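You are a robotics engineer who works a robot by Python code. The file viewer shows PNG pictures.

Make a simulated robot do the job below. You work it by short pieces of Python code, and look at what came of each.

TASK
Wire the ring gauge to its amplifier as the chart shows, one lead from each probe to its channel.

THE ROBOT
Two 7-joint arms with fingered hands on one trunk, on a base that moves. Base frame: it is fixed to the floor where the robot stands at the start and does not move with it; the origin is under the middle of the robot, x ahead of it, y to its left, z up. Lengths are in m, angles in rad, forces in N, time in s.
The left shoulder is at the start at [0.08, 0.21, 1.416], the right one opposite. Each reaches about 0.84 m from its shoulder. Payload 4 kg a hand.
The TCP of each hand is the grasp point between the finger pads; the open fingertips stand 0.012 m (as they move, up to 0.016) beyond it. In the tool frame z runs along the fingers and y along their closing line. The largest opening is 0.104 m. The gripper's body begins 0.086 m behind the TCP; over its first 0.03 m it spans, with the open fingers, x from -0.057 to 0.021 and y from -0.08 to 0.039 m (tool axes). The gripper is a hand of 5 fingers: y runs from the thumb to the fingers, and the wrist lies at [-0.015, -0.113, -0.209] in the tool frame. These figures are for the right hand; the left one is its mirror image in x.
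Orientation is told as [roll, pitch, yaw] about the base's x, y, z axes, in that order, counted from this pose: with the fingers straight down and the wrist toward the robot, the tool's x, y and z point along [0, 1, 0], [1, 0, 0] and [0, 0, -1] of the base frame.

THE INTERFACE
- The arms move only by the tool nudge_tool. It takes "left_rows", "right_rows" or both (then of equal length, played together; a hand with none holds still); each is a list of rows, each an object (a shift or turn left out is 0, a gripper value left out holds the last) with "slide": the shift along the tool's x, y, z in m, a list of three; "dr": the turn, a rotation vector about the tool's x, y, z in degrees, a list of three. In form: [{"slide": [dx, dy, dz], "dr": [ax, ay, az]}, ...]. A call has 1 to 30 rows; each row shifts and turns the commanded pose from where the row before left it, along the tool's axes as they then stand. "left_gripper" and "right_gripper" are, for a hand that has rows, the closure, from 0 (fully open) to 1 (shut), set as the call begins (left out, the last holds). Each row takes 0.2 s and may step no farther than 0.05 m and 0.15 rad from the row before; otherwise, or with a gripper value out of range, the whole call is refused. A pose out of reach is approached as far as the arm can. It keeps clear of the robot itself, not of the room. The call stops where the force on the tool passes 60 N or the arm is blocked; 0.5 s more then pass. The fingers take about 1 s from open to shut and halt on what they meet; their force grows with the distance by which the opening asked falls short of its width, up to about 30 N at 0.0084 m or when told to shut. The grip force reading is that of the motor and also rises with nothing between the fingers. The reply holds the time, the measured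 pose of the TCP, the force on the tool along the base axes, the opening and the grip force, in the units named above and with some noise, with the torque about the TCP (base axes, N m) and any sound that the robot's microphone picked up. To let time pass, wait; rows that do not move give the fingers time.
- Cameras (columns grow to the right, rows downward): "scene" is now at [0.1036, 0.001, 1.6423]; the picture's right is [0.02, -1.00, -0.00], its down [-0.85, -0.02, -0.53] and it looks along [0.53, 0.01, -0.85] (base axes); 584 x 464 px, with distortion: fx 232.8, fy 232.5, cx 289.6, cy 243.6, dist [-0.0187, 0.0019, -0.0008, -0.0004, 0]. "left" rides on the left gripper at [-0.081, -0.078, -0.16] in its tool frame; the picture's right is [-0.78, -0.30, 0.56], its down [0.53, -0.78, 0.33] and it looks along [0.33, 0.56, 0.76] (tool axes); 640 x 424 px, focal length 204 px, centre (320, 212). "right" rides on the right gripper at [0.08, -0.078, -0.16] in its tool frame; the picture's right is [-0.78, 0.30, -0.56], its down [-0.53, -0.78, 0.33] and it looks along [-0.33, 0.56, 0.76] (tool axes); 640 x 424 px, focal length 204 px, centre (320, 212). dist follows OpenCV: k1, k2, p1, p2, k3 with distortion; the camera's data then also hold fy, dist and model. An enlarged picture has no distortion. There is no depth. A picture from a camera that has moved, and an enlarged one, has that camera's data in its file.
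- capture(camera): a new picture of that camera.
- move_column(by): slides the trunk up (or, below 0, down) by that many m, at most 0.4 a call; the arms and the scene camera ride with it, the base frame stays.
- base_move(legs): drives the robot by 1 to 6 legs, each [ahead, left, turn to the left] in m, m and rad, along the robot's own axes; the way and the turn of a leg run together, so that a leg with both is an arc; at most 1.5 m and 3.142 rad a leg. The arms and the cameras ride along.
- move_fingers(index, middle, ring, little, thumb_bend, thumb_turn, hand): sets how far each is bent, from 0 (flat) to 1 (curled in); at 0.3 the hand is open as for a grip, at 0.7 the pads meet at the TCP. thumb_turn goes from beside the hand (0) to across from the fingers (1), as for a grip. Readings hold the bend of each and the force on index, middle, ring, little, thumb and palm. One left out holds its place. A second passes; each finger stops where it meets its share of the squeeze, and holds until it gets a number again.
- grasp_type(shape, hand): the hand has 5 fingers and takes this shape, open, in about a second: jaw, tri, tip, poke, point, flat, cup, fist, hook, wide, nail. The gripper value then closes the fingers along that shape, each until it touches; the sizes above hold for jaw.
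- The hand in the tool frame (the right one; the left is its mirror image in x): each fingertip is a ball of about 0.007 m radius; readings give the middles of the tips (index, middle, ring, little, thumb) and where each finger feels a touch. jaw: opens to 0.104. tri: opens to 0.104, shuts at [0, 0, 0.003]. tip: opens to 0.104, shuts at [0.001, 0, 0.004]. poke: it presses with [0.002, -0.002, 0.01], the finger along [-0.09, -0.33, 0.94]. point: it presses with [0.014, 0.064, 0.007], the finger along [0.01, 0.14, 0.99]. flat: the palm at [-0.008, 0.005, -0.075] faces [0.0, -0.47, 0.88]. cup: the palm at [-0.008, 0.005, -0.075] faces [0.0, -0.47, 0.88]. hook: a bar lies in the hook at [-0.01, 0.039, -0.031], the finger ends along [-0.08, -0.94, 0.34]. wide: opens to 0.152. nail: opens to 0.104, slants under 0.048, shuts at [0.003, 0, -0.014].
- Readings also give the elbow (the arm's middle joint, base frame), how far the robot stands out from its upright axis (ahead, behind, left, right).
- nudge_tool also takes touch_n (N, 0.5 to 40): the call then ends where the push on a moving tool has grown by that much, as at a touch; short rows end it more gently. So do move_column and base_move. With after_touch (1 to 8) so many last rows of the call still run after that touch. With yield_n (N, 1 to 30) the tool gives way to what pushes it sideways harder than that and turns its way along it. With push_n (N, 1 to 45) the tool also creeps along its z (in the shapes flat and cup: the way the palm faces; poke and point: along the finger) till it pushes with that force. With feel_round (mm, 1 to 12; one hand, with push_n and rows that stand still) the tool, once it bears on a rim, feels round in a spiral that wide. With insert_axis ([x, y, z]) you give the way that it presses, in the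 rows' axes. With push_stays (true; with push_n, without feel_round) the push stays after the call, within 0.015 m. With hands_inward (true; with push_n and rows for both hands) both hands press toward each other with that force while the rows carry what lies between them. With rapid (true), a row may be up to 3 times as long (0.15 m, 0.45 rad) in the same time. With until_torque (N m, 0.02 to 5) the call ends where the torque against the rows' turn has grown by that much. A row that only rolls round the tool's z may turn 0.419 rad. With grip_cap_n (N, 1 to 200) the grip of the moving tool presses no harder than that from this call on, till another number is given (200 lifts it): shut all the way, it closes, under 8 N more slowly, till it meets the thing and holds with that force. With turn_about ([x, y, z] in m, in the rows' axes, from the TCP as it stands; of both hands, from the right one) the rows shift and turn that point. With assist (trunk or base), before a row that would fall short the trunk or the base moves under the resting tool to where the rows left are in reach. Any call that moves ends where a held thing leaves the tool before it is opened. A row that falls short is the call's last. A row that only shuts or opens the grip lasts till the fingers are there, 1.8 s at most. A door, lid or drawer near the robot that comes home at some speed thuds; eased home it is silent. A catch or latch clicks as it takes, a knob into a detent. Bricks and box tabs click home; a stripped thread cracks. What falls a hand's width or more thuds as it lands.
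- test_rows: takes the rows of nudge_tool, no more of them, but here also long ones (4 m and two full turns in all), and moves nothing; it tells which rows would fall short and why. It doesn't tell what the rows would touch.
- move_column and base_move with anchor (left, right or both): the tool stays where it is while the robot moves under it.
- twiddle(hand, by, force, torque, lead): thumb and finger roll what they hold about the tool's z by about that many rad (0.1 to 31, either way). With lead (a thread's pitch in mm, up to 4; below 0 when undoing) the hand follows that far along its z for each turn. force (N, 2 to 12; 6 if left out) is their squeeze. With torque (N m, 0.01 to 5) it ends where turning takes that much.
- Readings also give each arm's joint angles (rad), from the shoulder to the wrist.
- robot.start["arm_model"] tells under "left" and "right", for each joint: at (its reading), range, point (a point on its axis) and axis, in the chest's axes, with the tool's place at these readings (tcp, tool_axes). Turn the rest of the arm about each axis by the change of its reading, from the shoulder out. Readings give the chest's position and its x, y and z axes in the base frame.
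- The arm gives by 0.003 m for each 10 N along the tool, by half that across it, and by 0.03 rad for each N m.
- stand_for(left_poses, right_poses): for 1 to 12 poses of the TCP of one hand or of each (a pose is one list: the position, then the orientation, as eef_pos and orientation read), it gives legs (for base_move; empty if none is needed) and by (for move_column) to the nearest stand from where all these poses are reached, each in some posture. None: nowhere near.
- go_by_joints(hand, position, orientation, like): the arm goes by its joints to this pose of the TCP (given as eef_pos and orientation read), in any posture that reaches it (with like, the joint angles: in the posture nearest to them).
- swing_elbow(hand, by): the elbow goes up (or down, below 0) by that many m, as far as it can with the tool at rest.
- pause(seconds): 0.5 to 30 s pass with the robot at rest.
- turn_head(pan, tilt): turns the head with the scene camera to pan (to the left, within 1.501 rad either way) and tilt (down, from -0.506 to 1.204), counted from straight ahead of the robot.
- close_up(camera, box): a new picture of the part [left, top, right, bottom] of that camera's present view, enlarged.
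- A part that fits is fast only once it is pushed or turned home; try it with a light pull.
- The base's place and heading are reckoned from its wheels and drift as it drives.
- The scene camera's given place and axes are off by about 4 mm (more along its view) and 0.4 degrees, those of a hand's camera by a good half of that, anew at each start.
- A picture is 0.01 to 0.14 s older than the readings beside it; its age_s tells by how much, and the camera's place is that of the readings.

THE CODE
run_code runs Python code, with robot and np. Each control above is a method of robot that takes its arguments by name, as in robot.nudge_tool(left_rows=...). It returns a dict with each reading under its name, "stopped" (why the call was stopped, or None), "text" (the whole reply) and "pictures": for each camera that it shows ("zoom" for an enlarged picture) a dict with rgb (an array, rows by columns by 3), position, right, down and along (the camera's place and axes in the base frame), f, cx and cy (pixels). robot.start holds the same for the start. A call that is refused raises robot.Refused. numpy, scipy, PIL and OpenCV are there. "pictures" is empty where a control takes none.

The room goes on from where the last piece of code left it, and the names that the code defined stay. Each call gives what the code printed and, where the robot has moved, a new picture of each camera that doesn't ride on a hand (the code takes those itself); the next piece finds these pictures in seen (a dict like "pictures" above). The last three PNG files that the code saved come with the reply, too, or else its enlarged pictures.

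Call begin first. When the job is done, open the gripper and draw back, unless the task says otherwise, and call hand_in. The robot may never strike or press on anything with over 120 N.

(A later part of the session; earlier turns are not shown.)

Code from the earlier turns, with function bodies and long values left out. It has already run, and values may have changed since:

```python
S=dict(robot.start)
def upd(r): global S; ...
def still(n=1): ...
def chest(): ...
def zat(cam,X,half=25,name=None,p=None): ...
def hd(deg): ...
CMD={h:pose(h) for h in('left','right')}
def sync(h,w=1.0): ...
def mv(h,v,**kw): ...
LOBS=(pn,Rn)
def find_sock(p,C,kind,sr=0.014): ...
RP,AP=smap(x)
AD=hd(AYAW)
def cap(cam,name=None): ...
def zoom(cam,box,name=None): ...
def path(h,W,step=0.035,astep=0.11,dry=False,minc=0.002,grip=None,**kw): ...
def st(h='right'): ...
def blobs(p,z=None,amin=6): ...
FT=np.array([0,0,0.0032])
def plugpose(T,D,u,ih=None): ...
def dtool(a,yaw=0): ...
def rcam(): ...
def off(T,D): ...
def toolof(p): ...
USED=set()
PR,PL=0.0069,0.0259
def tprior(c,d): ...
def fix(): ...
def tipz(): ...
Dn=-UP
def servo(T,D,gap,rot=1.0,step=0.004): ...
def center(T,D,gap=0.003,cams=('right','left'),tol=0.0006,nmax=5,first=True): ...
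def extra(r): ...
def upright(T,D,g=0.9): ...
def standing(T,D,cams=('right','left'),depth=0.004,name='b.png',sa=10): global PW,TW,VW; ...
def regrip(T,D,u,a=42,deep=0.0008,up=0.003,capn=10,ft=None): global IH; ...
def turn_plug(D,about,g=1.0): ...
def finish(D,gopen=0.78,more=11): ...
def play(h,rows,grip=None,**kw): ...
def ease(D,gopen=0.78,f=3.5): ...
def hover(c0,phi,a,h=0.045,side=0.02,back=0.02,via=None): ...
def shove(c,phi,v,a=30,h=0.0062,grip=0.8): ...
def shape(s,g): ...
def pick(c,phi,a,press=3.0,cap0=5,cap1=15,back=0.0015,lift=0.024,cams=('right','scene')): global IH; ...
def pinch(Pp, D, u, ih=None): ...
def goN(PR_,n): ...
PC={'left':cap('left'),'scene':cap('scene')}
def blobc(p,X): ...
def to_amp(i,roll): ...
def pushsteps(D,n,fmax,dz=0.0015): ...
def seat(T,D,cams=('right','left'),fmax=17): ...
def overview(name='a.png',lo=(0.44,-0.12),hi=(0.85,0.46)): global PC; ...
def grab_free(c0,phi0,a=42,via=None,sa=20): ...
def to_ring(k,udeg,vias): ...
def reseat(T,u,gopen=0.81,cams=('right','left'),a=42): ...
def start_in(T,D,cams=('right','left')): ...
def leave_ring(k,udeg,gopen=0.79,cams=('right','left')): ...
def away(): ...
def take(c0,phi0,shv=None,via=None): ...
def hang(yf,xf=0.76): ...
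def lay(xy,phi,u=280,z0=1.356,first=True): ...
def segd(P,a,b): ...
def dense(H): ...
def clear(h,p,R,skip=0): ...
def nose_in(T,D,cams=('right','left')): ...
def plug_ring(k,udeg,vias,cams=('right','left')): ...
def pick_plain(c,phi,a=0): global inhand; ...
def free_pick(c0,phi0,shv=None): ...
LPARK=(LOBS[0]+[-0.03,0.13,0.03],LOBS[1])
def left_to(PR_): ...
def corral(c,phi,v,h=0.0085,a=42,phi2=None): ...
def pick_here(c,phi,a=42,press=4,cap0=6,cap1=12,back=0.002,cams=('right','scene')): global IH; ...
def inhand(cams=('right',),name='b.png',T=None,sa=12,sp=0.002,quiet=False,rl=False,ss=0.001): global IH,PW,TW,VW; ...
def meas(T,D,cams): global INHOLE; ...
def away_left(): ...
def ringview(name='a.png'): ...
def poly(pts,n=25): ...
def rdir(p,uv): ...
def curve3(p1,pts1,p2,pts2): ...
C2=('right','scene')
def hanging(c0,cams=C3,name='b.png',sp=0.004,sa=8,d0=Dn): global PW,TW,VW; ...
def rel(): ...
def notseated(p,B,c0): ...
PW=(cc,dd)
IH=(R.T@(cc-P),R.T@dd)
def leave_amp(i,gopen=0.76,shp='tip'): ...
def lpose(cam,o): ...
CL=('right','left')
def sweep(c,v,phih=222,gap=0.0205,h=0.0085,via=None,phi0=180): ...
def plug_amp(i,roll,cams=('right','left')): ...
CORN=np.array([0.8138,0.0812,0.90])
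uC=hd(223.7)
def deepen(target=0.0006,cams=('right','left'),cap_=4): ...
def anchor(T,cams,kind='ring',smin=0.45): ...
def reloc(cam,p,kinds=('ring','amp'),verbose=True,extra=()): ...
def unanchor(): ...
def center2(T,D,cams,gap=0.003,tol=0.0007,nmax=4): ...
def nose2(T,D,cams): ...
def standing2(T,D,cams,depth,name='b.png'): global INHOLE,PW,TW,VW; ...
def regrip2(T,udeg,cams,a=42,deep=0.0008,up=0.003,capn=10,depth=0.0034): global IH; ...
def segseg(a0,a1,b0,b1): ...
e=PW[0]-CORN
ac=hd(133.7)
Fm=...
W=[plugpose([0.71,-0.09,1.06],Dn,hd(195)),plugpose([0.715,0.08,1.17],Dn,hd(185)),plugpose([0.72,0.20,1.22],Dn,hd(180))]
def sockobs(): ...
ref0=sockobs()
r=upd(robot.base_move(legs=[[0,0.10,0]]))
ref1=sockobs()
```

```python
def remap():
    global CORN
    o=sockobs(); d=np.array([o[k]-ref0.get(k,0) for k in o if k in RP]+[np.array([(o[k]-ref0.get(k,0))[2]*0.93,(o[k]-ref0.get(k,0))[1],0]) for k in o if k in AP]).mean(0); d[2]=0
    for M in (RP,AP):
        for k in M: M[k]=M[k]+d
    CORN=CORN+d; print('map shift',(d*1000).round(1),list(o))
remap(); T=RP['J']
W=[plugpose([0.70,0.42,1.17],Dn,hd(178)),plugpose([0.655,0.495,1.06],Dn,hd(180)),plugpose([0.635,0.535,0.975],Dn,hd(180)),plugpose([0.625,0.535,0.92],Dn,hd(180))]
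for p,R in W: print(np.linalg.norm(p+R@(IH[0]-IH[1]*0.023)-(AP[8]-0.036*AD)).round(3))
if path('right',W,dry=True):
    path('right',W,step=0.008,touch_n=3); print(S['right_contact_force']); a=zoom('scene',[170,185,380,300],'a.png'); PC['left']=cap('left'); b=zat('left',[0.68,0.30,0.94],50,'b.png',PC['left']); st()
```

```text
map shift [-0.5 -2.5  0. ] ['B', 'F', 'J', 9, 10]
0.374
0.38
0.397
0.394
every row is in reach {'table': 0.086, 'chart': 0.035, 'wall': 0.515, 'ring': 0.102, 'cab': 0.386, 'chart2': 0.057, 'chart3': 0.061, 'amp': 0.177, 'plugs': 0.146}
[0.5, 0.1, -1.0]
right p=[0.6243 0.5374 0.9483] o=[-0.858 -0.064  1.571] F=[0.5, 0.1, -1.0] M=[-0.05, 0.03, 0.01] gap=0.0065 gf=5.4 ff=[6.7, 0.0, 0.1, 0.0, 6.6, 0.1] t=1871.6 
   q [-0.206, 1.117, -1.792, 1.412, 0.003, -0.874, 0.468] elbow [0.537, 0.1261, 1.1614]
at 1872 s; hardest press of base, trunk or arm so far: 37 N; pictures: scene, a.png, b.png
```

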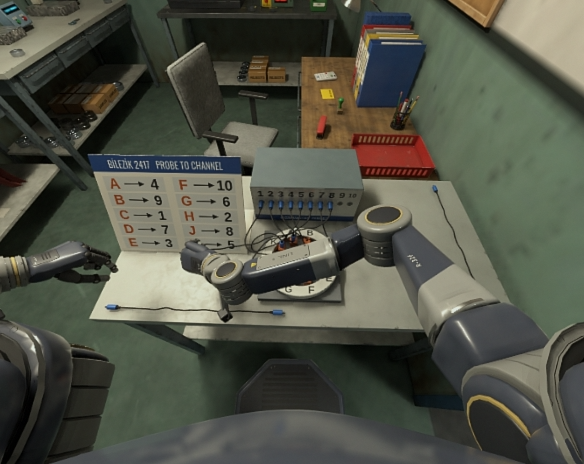

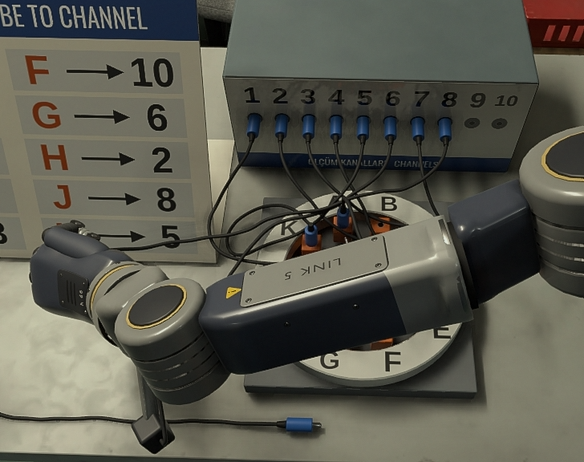

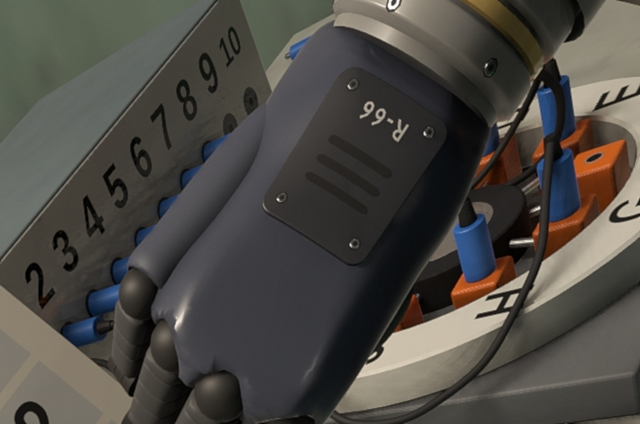

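```python
uJ=hd(89); fix()
W=[plugpose([0.60,0.50,0.955],Dn,hd(160)),plugpose([0.605,0.42,0.97],Dn,hd(125)),plugpose(T+[0,0.004,0.062],Dn,uJ)]
if path('right',W+[plugpose(T+0.009*Dn,Dn,uJ)],dry=True):
    path('right',W,step=0.012,astep=0.06); play('right',still(1)); st()
    r=upd(robot.swing_elbow(hand='right',by=-0.07)); print(r['stopped']); fix(); st(); PC['scene']=cap('scene')
    a=zat('scene',T+[0.02,0,0.02],40,'a.png',PC['scene']); c_=zat('right',T+[0,0,0.03],110,'c.png',rcam())
```

```text
every row is in reach {'table': 0.054, 'chart': 0.035, 'wall': 0.722, 'ring': 0.009, 'cab': 0.696, 'chart2': 0.046, 'chart3': 0.078, 'amp': 0.134, 'plugs': 0.006}
right p=[0.6374 0.3467 0.9867] o=[-0.863 -0.069 -0.019] F=[-1.1, 0.2, 0.9] M=[0.02, 0.02, 0.02] gap=0.0049 gf=5.6 ff=[6.3, 0.1, 0.1, 0.1, 6.6, 0.1] t=1877.9 
   q [-0.496, 1.335, -1.822, 1.035, 0.724, -2.016, 1.265] elbow [0.5338, 0.213, 1.2231]
None
right p=[0.6374 0.3467 0.9867] o=[-0.864 -0.068 -0.018] F=[-0.7, -0.7, 0.4] M=[0.02, 0.01, 0.0] gap=0.0049 gf=5.8 ff=[6.4, 0.0, 0.1, 0.0, 6.5, 0.0] t=1878.4 
   q [-0.496, 1.335, -1.82, 1.035, 0.723, -2.016, 1.265] elbow [0.5338, 0.213, 1.2231]
at 1878 s; hardest press of base, trunk or arm so far: 37 N; pictures: scene, a.png, c.png
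```

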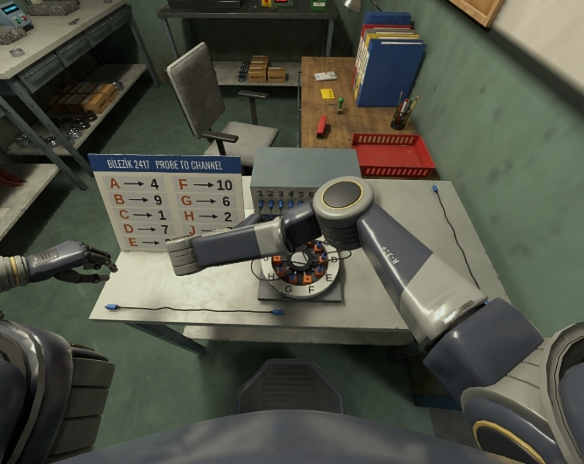

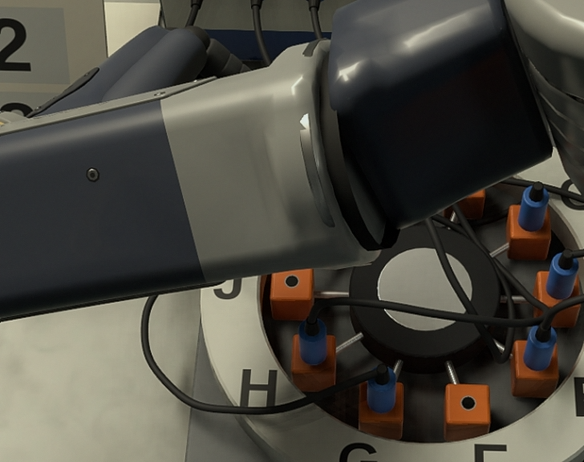

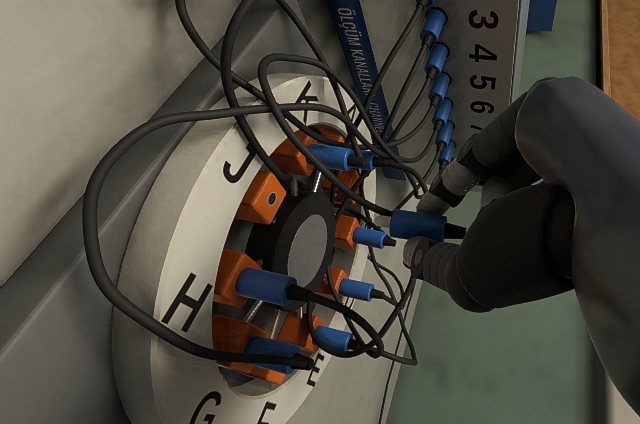

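```python
path('right',[plugpose(T+[0,0.004,0.066],Dn,hd(122))],step=0.012,astep=0.06); st()
for i in range(2):
    r=upd(robot.swing_elbow(hand='right',by=-0.08)); print(r['stopped'],S['right_elbow'],S['right_joint angles'])
fix(); path('right',[plugpose(T+[0,0.002,0.058],Dn,uJ)],step=0.012,astep=0.06); play('right',still(1)); fix(); st()
a=zat('scene',T+[0.02,0,0.02],40,'a.png',PC['scene']); c_=zat('right',T+[0,0,0.03],110,'c.png',rcam())
```

```text
right p=[0.6375 0.3486 0.9909] o=[-0.859 -0.064  0.557] F=[-0.6, -0.2, -0.4] M=[0.04, -0.01, -0.02] gap=0.0049 gf=5.2 ff=[6.3, 0.0, 0.0, 0.1, 6.6, 0.0] t=1880.9 
   q [-0.274, 1.408, -1.991, 1.548, 0.517, -1.778, 1.164] elbow [0.5597, 0.1543, 1.2509]
None [0.5441, 0.1249, 1.1793] [-0.199, 1.187, -1.761, 1.552, 0.218, -1.869, 0.929]
None [0.4992, 0.1119, 1.1038] [-0.183, 0.902, -1.484, 1.55, -0.166, -1.874, 0.641]
right p=[0.6381 0.344  0.9829] o=[-0.861 -0.069 -0.011] F=[0.5, 0.1, -0.1] M=[-0.01, 0.01, 0.0] gap=0.0047 gf=5.0 ff=[6.3, 0.1, 0.0, 0.0, 6.6, 0.0] t=1885.5 
   q [-0.726, 0.778, -0.585, 1.038, -0.684, -2.011, 0.611] elbow [0.4247, 0.2114, 1.0608]
at 1886 s; hardest press of base, trunk or arm so far: 37 N; pictures: scene, a.png, c.png
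```

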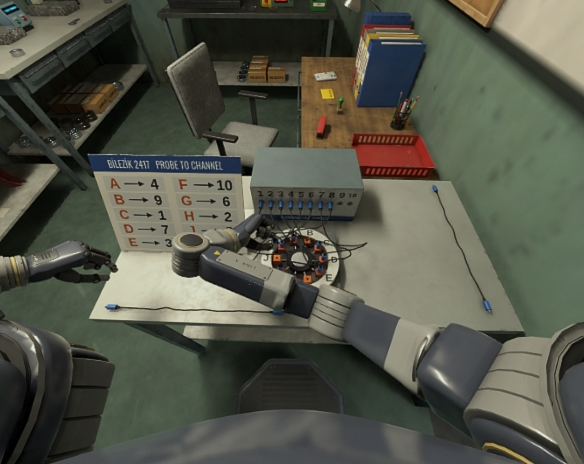

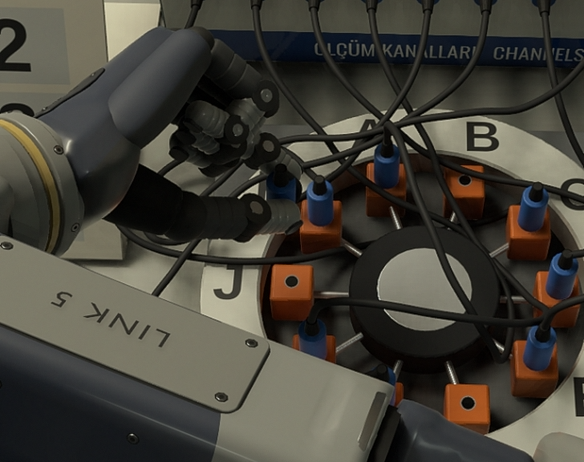

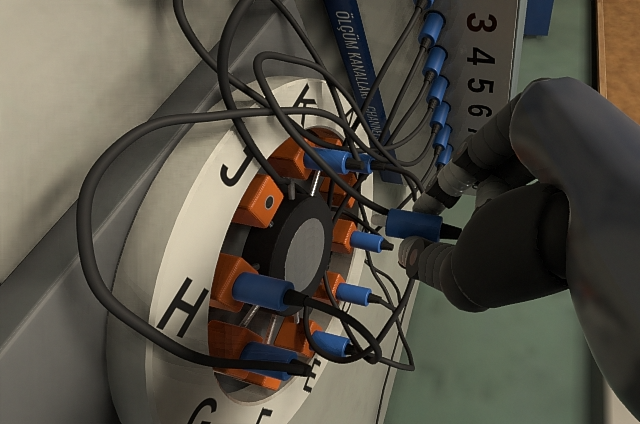

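```python
path('right',[plugpose(T+[0,0.0,0.016],Dn,uJ)],step=0.005,touch_n=3); play('right',still(1)); print(S['right_contact_force'],S['right_finger forces'])
anchor(T,C2); inhand(C2,T=T,rl=True,sa=8,sp=0.002); rel(); off(T,Dn)
a=zat('scene',T+[0.01,0,0.01],22,'a.png',PC['scene']); c_=zat('right',T+[0,0,0.02],70,'c.png',rcam()); st()
```

```text
[0.1, 0.0, 0.2] [6.2, 0.1, 0.1, 0.1, 6.6, 0.0]
anchor right True 1.0 [-0.5  1.4]
anchor scene False 0.29 [-4.6  2. ]
in tool [ 3.6 -1.1  2.4] a,yaw [35.6 -6.6] [(51.5, 0.0), (51.2, 0.6), (51.2, 0.1)] shift [[0.3, -0.4]]
deep 3.3 along 2.0 side -0.3 a,yaw [35.6 -6.6]
tip-socket mm: along -15.1 lateral [-2.9 -0.5  0. ] tilt [-2.7  4.9  0. ]
right p=[0.6369 0.3408 0.9394] o=[-0.861 -0.066 -0.025] F=[0.1, 0.0, 0.2] M=[-0.02, 0.01, -0.01] gap=0.0047 gf=5.2 ff=[6.2, 0.1, 0.1, 0.1, 6.6, 0.0] t=1888.3 
   q [-0.745, 0.735, -0.569, 0.944, -0.67, -1.943, 0.717] elbow [0.4107, 0.2094, 1.0552]
at 1888 s; hardest press of base, trunk or arm so far: 37 N; pictures: scene, b.png, a.png, c.png
```

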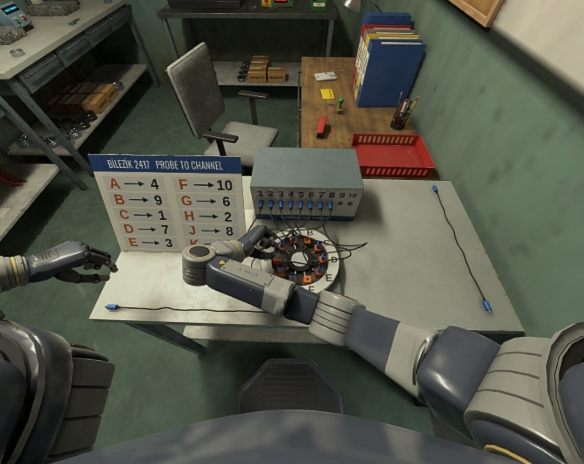

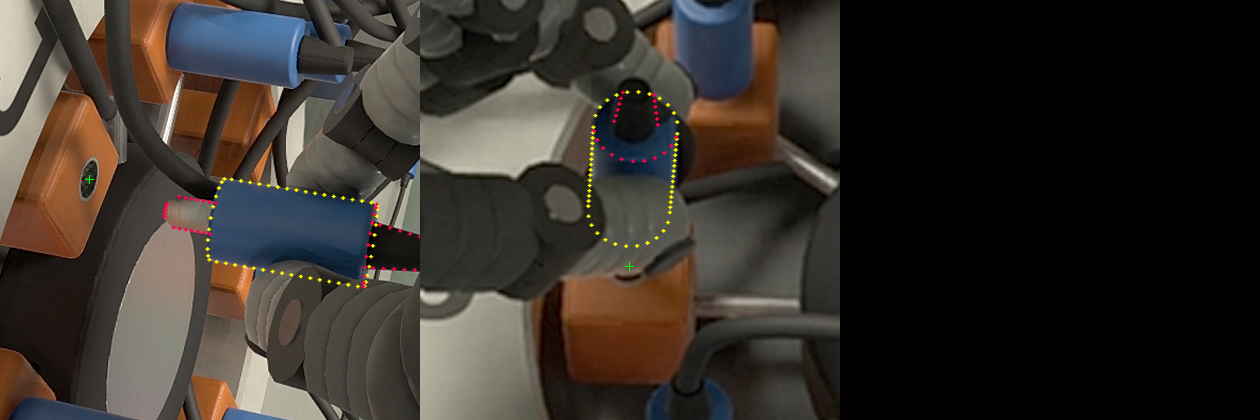

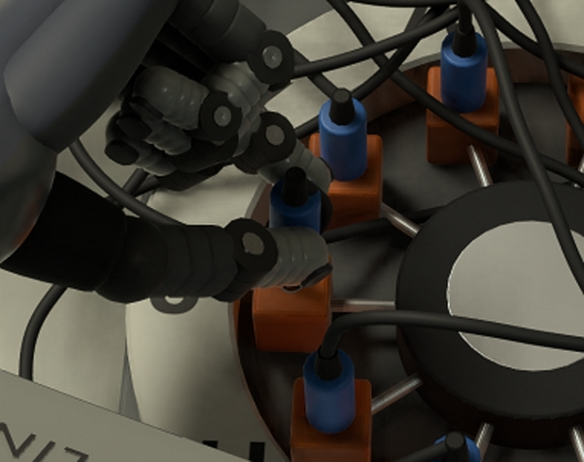

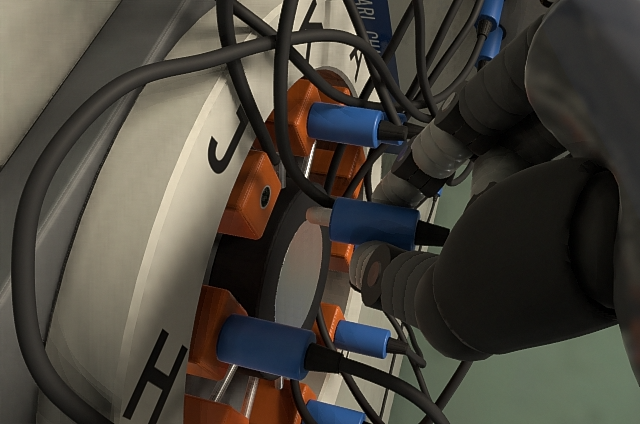

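```python
for u_ in (84,87,90,93): print(u_,{k:round(v,3) for k,v in clear('right',*plugpose(T+0.009*Dn,Dn,hd(u_))).items() if v<0.02})
servo(T,Dn,0.006,step=0.004); ok=center2(T,Dn,C2); print(ok,S['right_joint angles']); rel()
c_=zat('right',T+[0,0,0.012],30,'c.png',rcam())
```

```text
84 {'ring': 0.008, 'plugs': 0.006}
87 {'ring': 0.008, 'plugs': 0.007}
90 {'ring': 0.008, 'plugs': 0.006}
93 {'ring': 0.008, 'plugs': 0.004}
anchor right True 0.98 [1.  1.2]
anchor scene False 0.31 [-4.8  0.9]
tip-socket mm: along -7.3 lateral [-0.8 -0.1  0. ] tilt [ 0.1 -0.9  0. ]
anchor right True 0.94 [0.3 0.7]
anchor scene False 0.33 [-5.2 -0.3]
tip-socket mm: along -3.3 lateral [ 0.2 -0.1  0. ] tilt [-0.2 -0.2  0. ]
True [-0.794, 0.761, -0.593, 0.799, -0.696, -1.922, 0.771]
deep 2.1 along 2.4 side 0.2 a,yaw [35.9 -6.7]
at 1891 s; hardest press of base, trunk or arm so far: 37 N; pictures: scene, b.png, c.png
```

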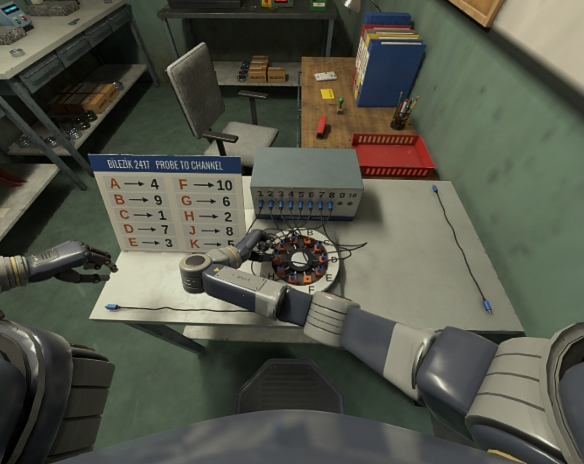

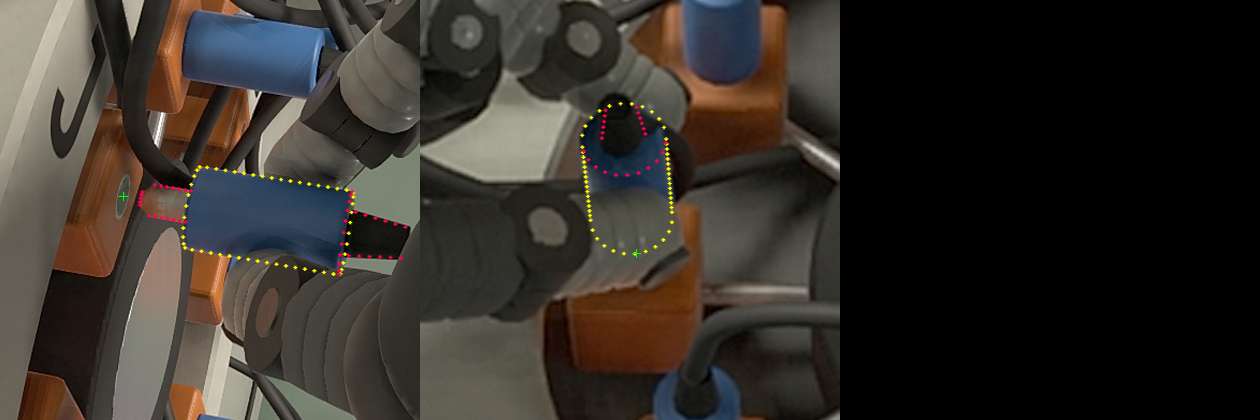

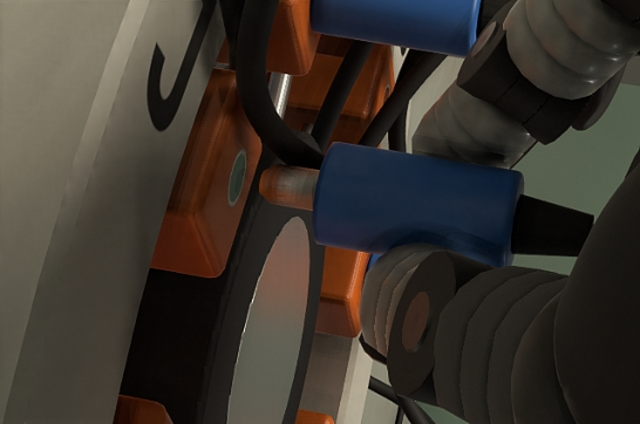

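```python
e=off(T,Dn); r=mv('right',Dn*(0.0025-e@Dn),step=0.001,touch_n=3,blend=0,grip=1.0,grip_cap_n=11); print(S['right_contact_force'],S['right_finger forces'])
dep,tilt,deep,along=meas(T,Dn,C2); c_=zat('right',T+[0,0,0.012],30,'a.png',rcam())
if dep>0.0005 and tilt<6: ok=nose2(T,Dn,C2); print(ok); c_=zat('right',T+[0,0,0.012],30,'c.png',rcam())
```

```text
tip-socket mm: along -3.3 lateral [ 0.2 -0.1  0. ] tilt [-0.2 -0.2  0. ]
[0.2, -0.3, 2.4] [7.0, 0.0, 0.1, 0.1, 7.0, 0.0]
tip-socket mm: along 1.2 lateral [0.6 0.4 0. ] tilt [-0.1 -0.9  0. ]
  push [(4.0, 0.4, 12.1), (4.7, 0.2, 12.3)]
tip-socket mm: along 2.8 lateral [-0.9 -0.5  0. ] tilt [ 0.1 -3.8  0. ]
   deep 2.3 along 1.4 0.0053
  push [(4.2, 0.4, 12.0), (6.9, 0.9, 12.0)]
tip-socket mm: along 4.4 lateral [ 0.9 -0.   0. ] tilt [-2.1 -3.   0. ]
   deep 2.9 along 0.9 0.0062
True
at 1895 s; hardest press of base, trunk or arm so far: 37 N; pictures: scene, a.png, b.png, c.png
```

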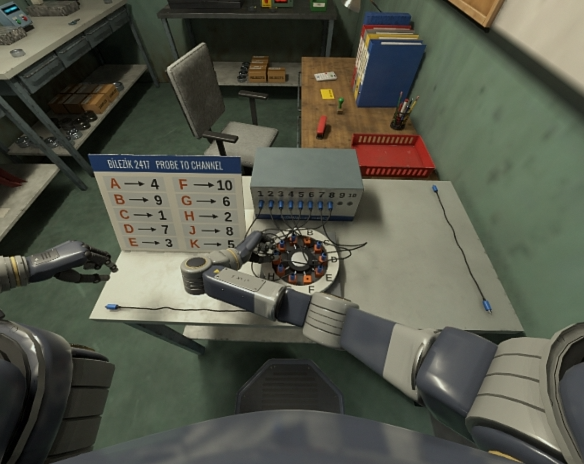

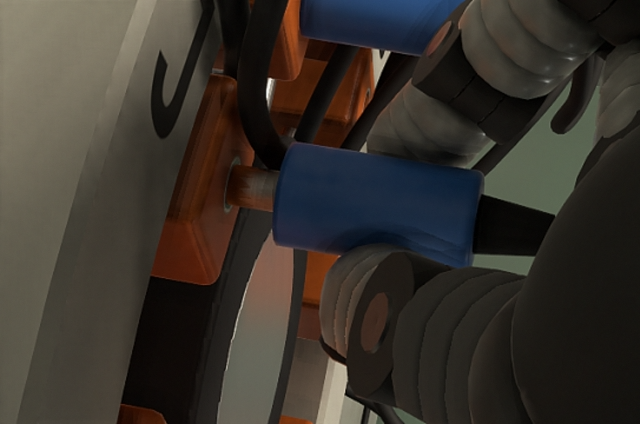

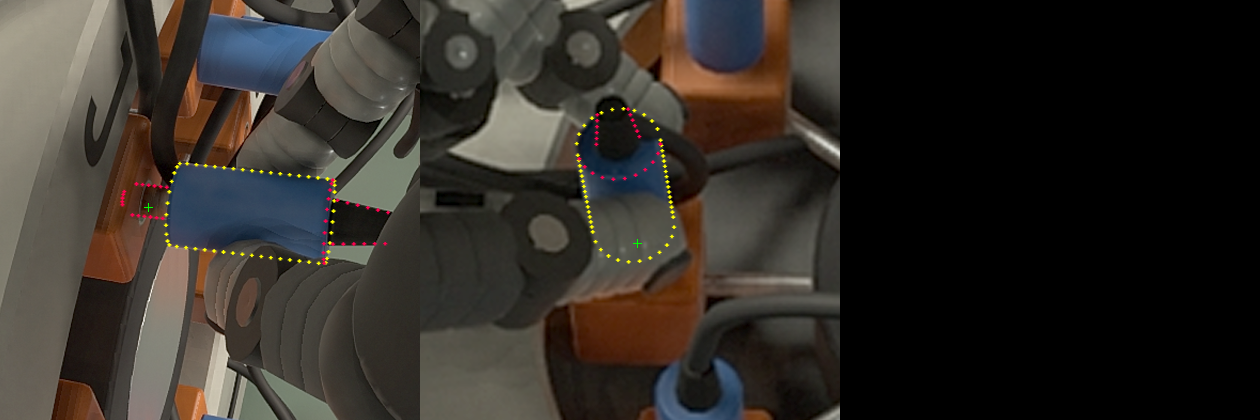

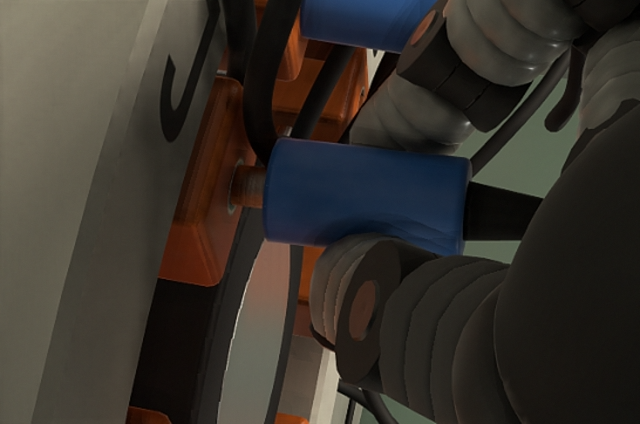

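```python
ease(Dn,0.81,f=4.5); unanchor(); standing2(T,Dn,C2,0.004,name='a.png'); rel()
if PW[1]@Dn>np.cos(np.radians(14)):
    regrip2(T,89,C2,a=37,depth=0.004,deep=0.0012); print(meas(T,Dn,C2)); st(); c_=zat('right',T+[0,0,0.012],30,'c.png',rcam())
```

```text
ease [6.9, 1.4] open F [-1.1, 0.7, -0.2] {}
tip-socket mm: along 4.3 lateral [0.8 0.6 0. ] tilt [-0.7 -2.4  0. ]
deep 4.5 along 0.3 side -0.5 a,yaw [38.2 -7. ]
tip-socket mm: along 5.1 lateral [ 0.8 -0.2  0. ] tilt [-0.9 -2.7  0. ]
deep -1.1 along 3.5 side 3.1 a,yaw [39.3 -1.2]
  err [ 3.1 -2.4 -0.5]
tip-socket mm: along 5.0 lateral [1.4 0.3 0. ] tilt [-0.9 -2.7  0. ]
deep 0.9 along 2.4 side 0.5 a,yaw [39.4 -1.1]
  err [ 0.5 -0.3  0.6]
shut [-0.2, -0.5, -0.5] [9.8, 0.0, 0.0, 0.1, 9.6, 0.1] 0.007
tip-socket mm: along 4.6 lateral [1.4 0.4 0. ] tilt [-0.4 -5.1  0. ]
(np.float64(0.004592459908032254), np.float64(5.131248094261681), np.float64(0.0014955634085123506), np.float64(0.0020340610886349997))
right p=[0.64   0.3461 0.9192] o=[-0.931 -0.008 -0.021] F=[-0.2, -0.5, -0.5] M=[0.02, -0.02, -0.01] gap=0.007 gf=9.9 ff=[9.8, 0.0, 0.0, 0.1, 9.6, 0.1] t=1901.0 
   q [-0.796, 0.789, -0.548, 0.768, -0.63, -1.902, 0.721] elbow [0.4161, 0.2258, 1.0634]
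at 1901 s; hardest press of base, trunk or arm so far: 37 N; pictures: scene, a.png, b.png, c.png
```

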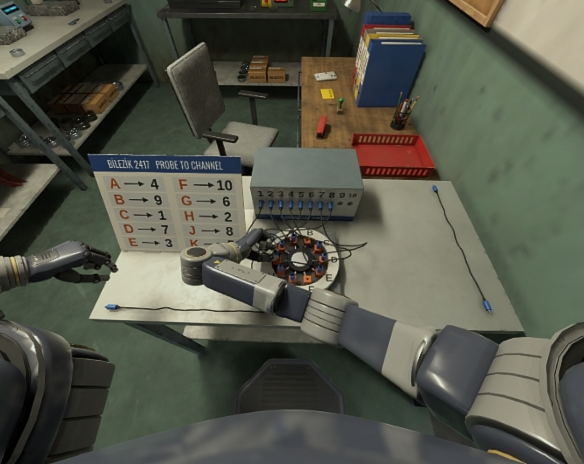

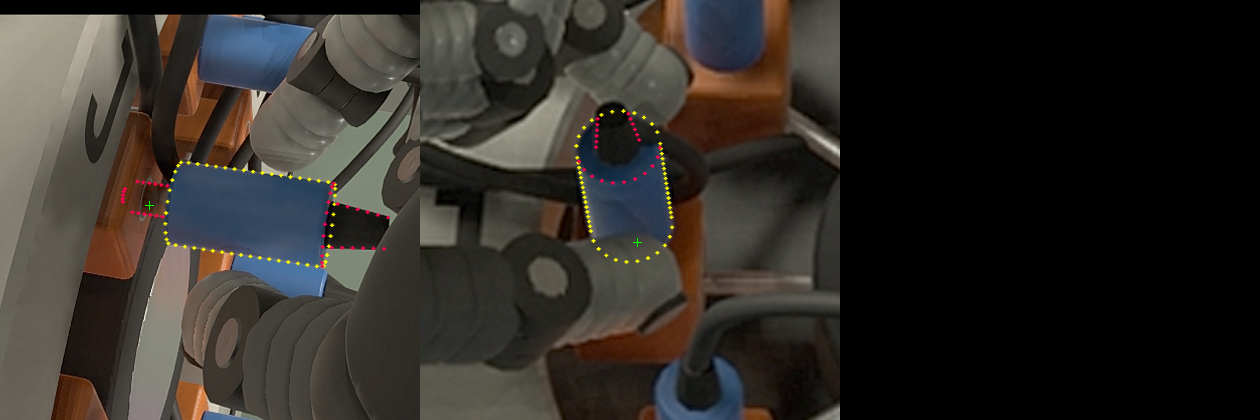

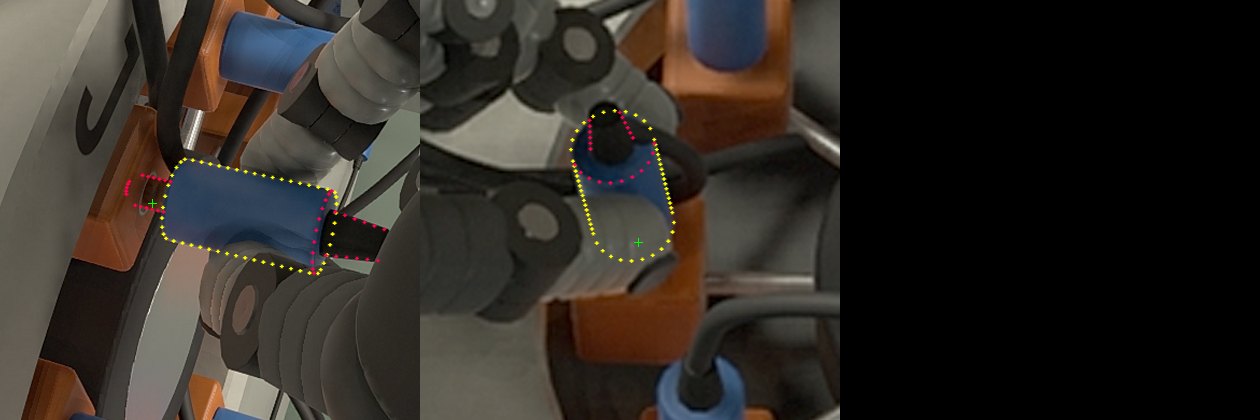

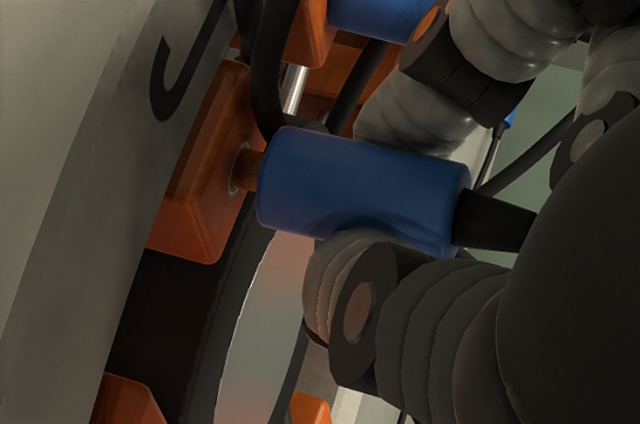

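```python
def seat2(T,D,cams,fmax=16):
    sn=False
    for it in range(8):
        dep,tilt,deep,along=meas(T,D,cams); print('   deep %.1f along %.1f'%(deep*1000,along*1000))
        if abs(deep)>0.0055 or along<-0.006 or tilt>13: print('grip is going'); return False
        if tilt>2.5 and dep<0.0075:
            d=PW[1]; r=mv('right',(d-D*(d@D))*0.016,blend=0); sn='snap' in str(extra(r))
        if -np.array(S['right_contact_force'])@D>fmax: print('too hard'); return False
        sn=sn or pushsteps(D,2,fmax,0.0014)
        if sn: pushsteps(D,3,12,0.0011); print('snapped',meas(T,D,cams)[0]); return True
    return False
play('right',still(2),grip=1.0,grip_cap_n=18); ok=seat2(T,Dn,C2); print(ok); c_=zat('right',T+[0,0,0.012],30,'c.png',rcam()); st()
```

```text
tip-socket mm: along 4.5 lateral [1.3 0.4 0. ] tilt [-0.6 -5.4  0. ]
   deep 0.5 along 1.3
  push [(3.0, 1.3, 18.1), (6.2, 0.9, 18.1)]
tip-socket mm: along 4.6 lateral [ 0.2 -0.2  0. ] tilt [-2.1 -2.   0. ]
   deep 1.8 along 1.1
  push [(7.1, 0.9, 18.1), (7.9, 1.4, 18.7)]
tip-socket mm: along 4.0 lateral [0.4 0.1 0. ] tilt [-1.6  1.6  0. ]
   deep 1.3 along 0.8
  push [(10.0, 0.3, 18.6), (11.7, 0.6, 18.9)]
tip-socket mm: along 6.1 lateral [-0.4 -0.1  0. ] tilt [-2.  -0.5  0. ]
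   deep 2.1 along 0.7
  push [(7.7, 0.8, 18.7), {'heard': 'snap'}]
  push [(8.6, 0.8, 18.3), (12.5, 0.3, 18.4)]
tip-socket mm: along 9.7 lateral [0.8 0.7 0. ] tilt [-2.4  2.5  0. ]
snapped 0.009679544542570695
True
right p=[0.6391 0.345  0.9128] o=[-0.925 -0.009 -0.022] F=[0.0, 0.3, 12.5] M=[0.0, -0.06, 0.0] gap=0.0071 gf=18.4 ff=[18.4, 0.1, 0.0, 0.0, 18.3, 0.0] t=1908.7 
   q [-0.792, 0.777, -0.545, 0.761, -0.632, -1.883, 0.738] elbow [0.412, 0.2266, 1.0621]
at 1909 s; hardest press of base, trunk or arm so far: 37 N; pictures: scene, b.png, c.png
```

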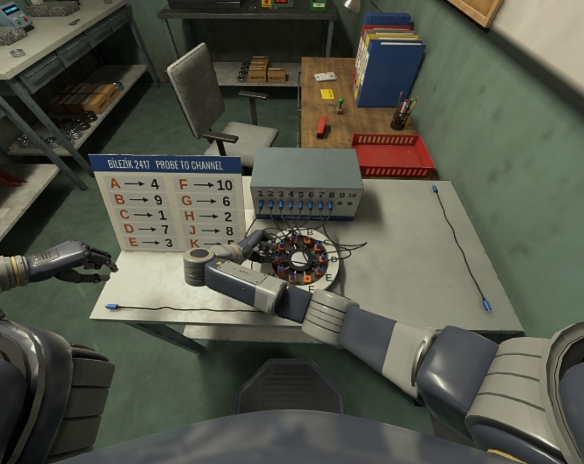

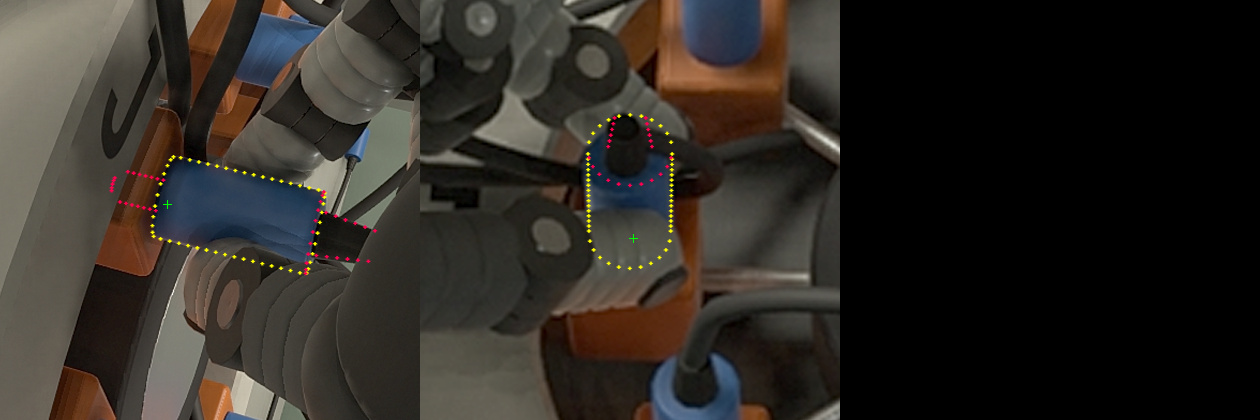

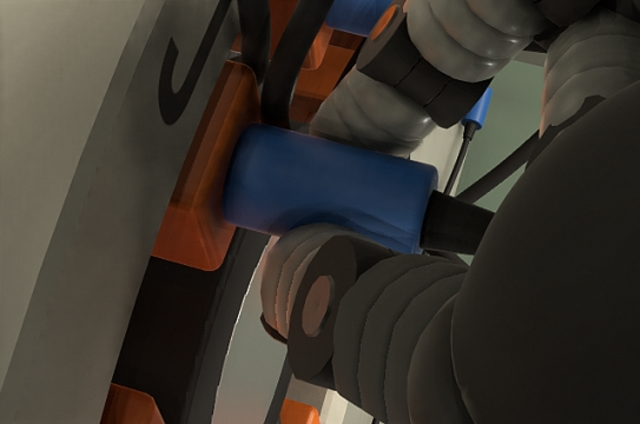

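```python
ease(Dn,0.81); USED.add('J'); P,R=CMD['right']
path('right',[(P+uJ*0.02+[0,0,0.014],R),(P+uJ*0.035+[0,0,0.05],R)],step=0.005,minc=-0.02,touch_n=2.5); print(S['right_contact_force'])
a=zat('scene',T+[0.02,0.02,0.02],40,'a.png',PC['scene']); c_=zat('right',T+[0,0,0.03],110,'c.png',rcam()); st()
```

```text
ease [12.5, 9.3, 5.2, 5.4, -0.2] open F [-0.9, 0.1, -0.4] {}
[-0.1, 0.0, 0.3]
right p=[0.6404 0.3786 0.9631] o=[-0.924 -0.004 -0.02 ] F=[-0.1, 0.0, 0.3] M=[0.0, 0.01, -0.01] gap=0.0194 gf=0.0 ff=[0.0, 0.0, 0.0, 0.0, 0.1, 0.0] t=1915.7 
   q [-0.859, 0.909, -0.529, 0.71, -0.607, -1.955, 0.682] elbow [0.4237, 0.2555, 1.0874]
at 1916 s; hardest press of base, trunk or arm so far: 37 N; pictures: scene, a.png, c.png
```

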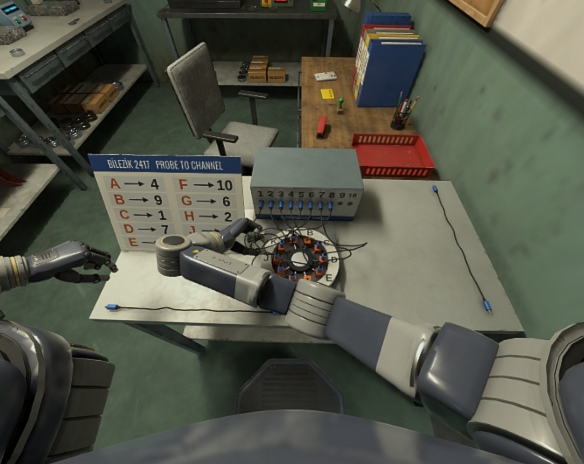

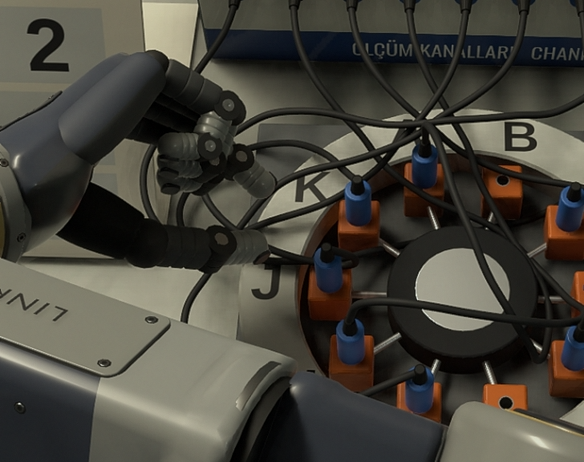

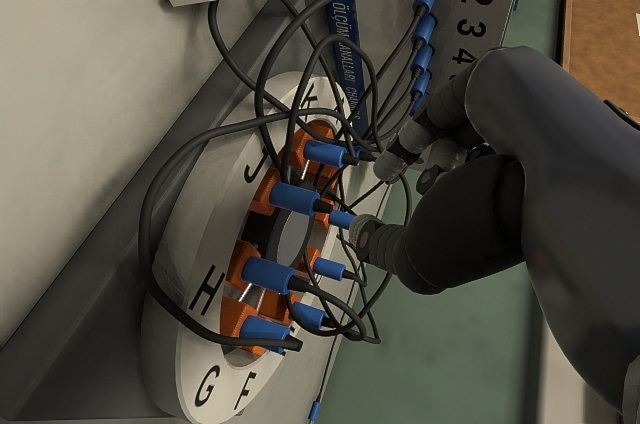

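```python
P,R=CMD['right']
path('right',[plugpose([0.63,0.385,0.99],Dn,hd(115),(FT,dtool(38))),plugpose([0.60,0.32,1.06],Dn,hd(155),(FT,dtool(42))),plugpose([0.60,0.20,1.08],Dn,hd(185),(FT,dtool(42))),([0.58,0.12,1.05],[0,0,1.2])],step=0.03); fix(); st()
r=upd(robot.base_move(legs=[[0,-0.102,0]])); print(r['stopped'],chest()[0]); sync('left'); fix(); PC['scene']=cap('scene'); remap(); left_to(LOBS); a,b=ringview('b.png'); st()
```

```text
right p=[0.5787 0.1198 1.0493] o=[ 0.002 -0.002  1.198] F=[-0.6, 0.9, -0.5] M=[0.01, 0.0, 0.01] gap=0.0194 gf=0.1 ff=[0.0, 0.0, 0.0, 0.1, 0.1, 0.1] t=1921.4 
   q [0.726, 0.546, -0.538, 1.977, 1.065, -2.014, -0.73] elbow [0.3679, -0.0123, 1.0227]
None [0.1906 0.1999 1.2867]
map shift [0.3 1.2 0. ] ['F', 9, 10]
right p=[0.5806 0.0167 1.0495] o=[ 0.001 -0.002  1.193] F=[-0.2, -0.3, 0.7] M=[0.0, 0.02, 0.02] gap=0.0194 gf=0.1 ff=[0.0, 0.0, 0.1, 0.1, 0.0, 0.0] t=1924.7 
   q [0.724, 0.546, -0.536, 1.979, 1.063, -2.012, -0.73] elbow [0.3656, -0.1109, 1.0232]
at 1925 s; hardest press of base, trunk or arm so far: 37 N; pictures: scene, b.png
```

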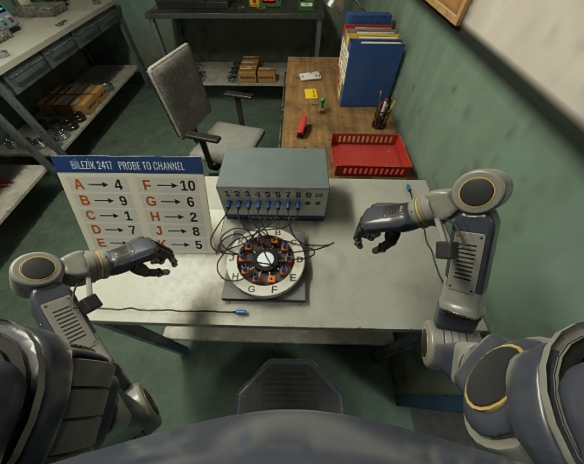

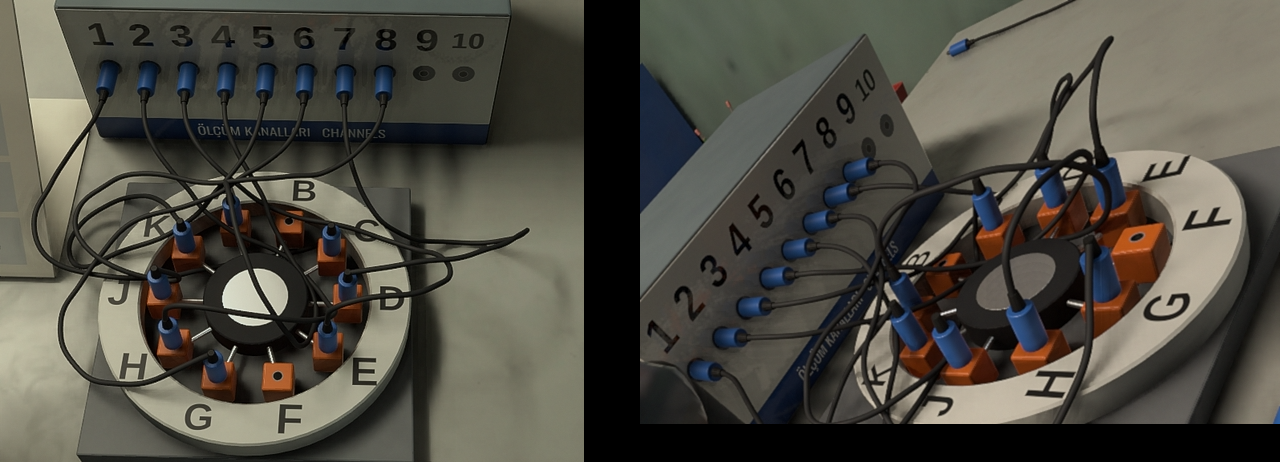

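```python
r=upd(robot.swing_elbow(hand='right',by=0.12)); fix(); st(); T=RP['B']; PC['scene']=cap('scene')
a=zat('scene',T+[0,-0.01,0.01],14,'a.png',PC['scene']); c_=zat('right',T+[0,0,0.01],36,'c.png',rcam()); b=zat('left',T+[0,0,0.01],20,'b.png',PC['left'])
```

```text
right p=[0.5805 0.0163 1.0494] o=[ 0.001 -0.002  1.193] F=[-0.1, 0.4, 0.1] M=[-0.02, -0.03, 0.0] gap=0.0194 gf=0.1 ff=[0.0, 0.0, 0.0, 0.0, 0.0, 0.0] t=1926.3 
   q [1.23, 1.052, -1.321, 1.979, 1.508, -1.426, -0.555] elbow [0.3327, -0.2592, 1.1339]
at 1926 s; hardest press of base, trunk or arm so far: 37 N; pictures: scene, a.png, c.png, b.png
```

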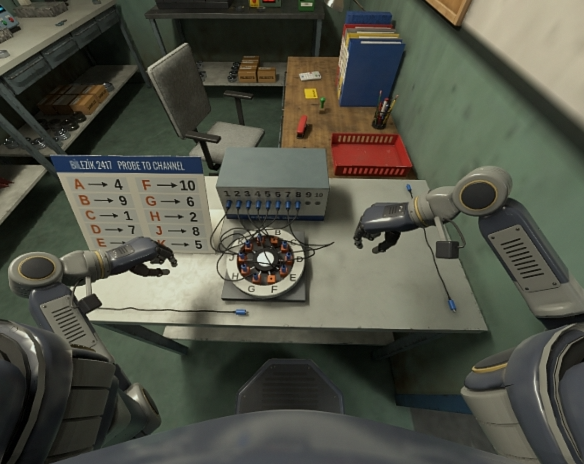

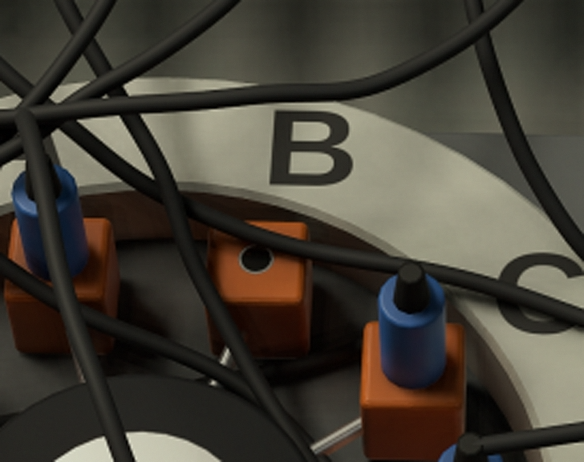

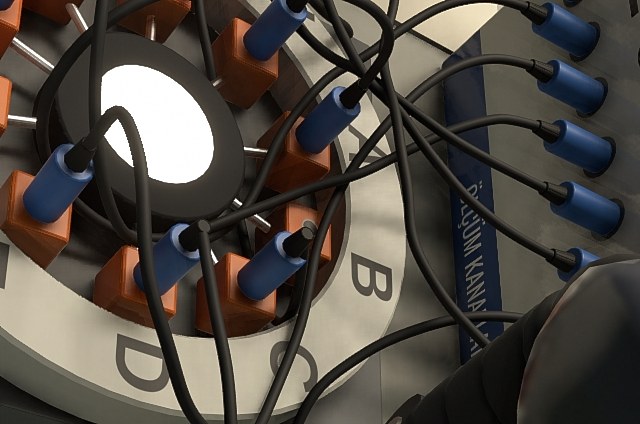

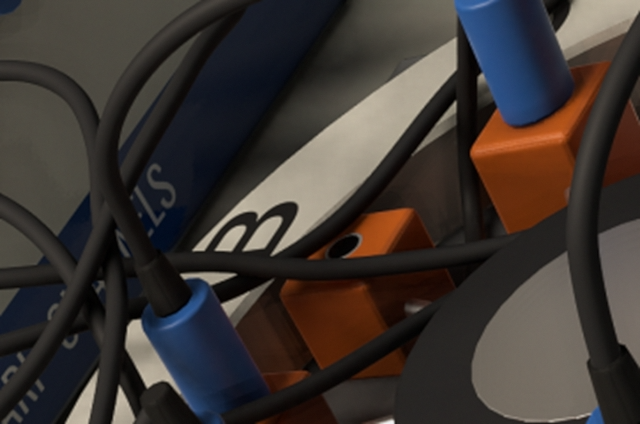

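```python
cn=sweep([0.504,-0.266,0.858],[0.035,0.14,0],via=[([0.57,-0.12,0.99],[0,0,1.9])],phi0=180)
mv('right',[0.01,0.02,0.02]); z=zoom('scene',[330,170,470,320],'b.png'); print([(X.round(3).tolist(),round(A)) for X,A in blobs(z)]); st()
```

```text
elbow [0.4529, -0.2334, 1.2162]
plug [ 0.5012 -0.2658  0.8582] phi 178.9 dz 0.010 [(64.7, 0.0), (64.7, 0.0), (64.7, 0.0)] [[-1.1, -0.0]]
[0.1, -0.7, 0.2] [9.2, 9.2] elbow [0.453, -0.2241, 1.1859]
[([0.967, -0.177, 0.858], 317), ([0.822, 0.116, 0.858], 751), ([0.541, -0.127, 0.858], 365)]
right p=[ 0.5512 -0.1255  0.9215] o=[0.736 0.001 2.299] F=[-0.2, -0.2, 0.3] M=[0.01, 0.01, -0.03] gap=0.0032 gf=0.0 ff=[0.0, 0.0, 0.0, 0.1, 0.1, 0.0] t=1945.9 
   q [0.635, 1.299, -1.988, 0.869, 1.957, -1.957, -1.791] elbow [0.4863, -0.2026, 1.2113]
at 1946 s; hardest press of base, trunk or arm so far: 37 N; pictures: scene, a.png, b.png
```

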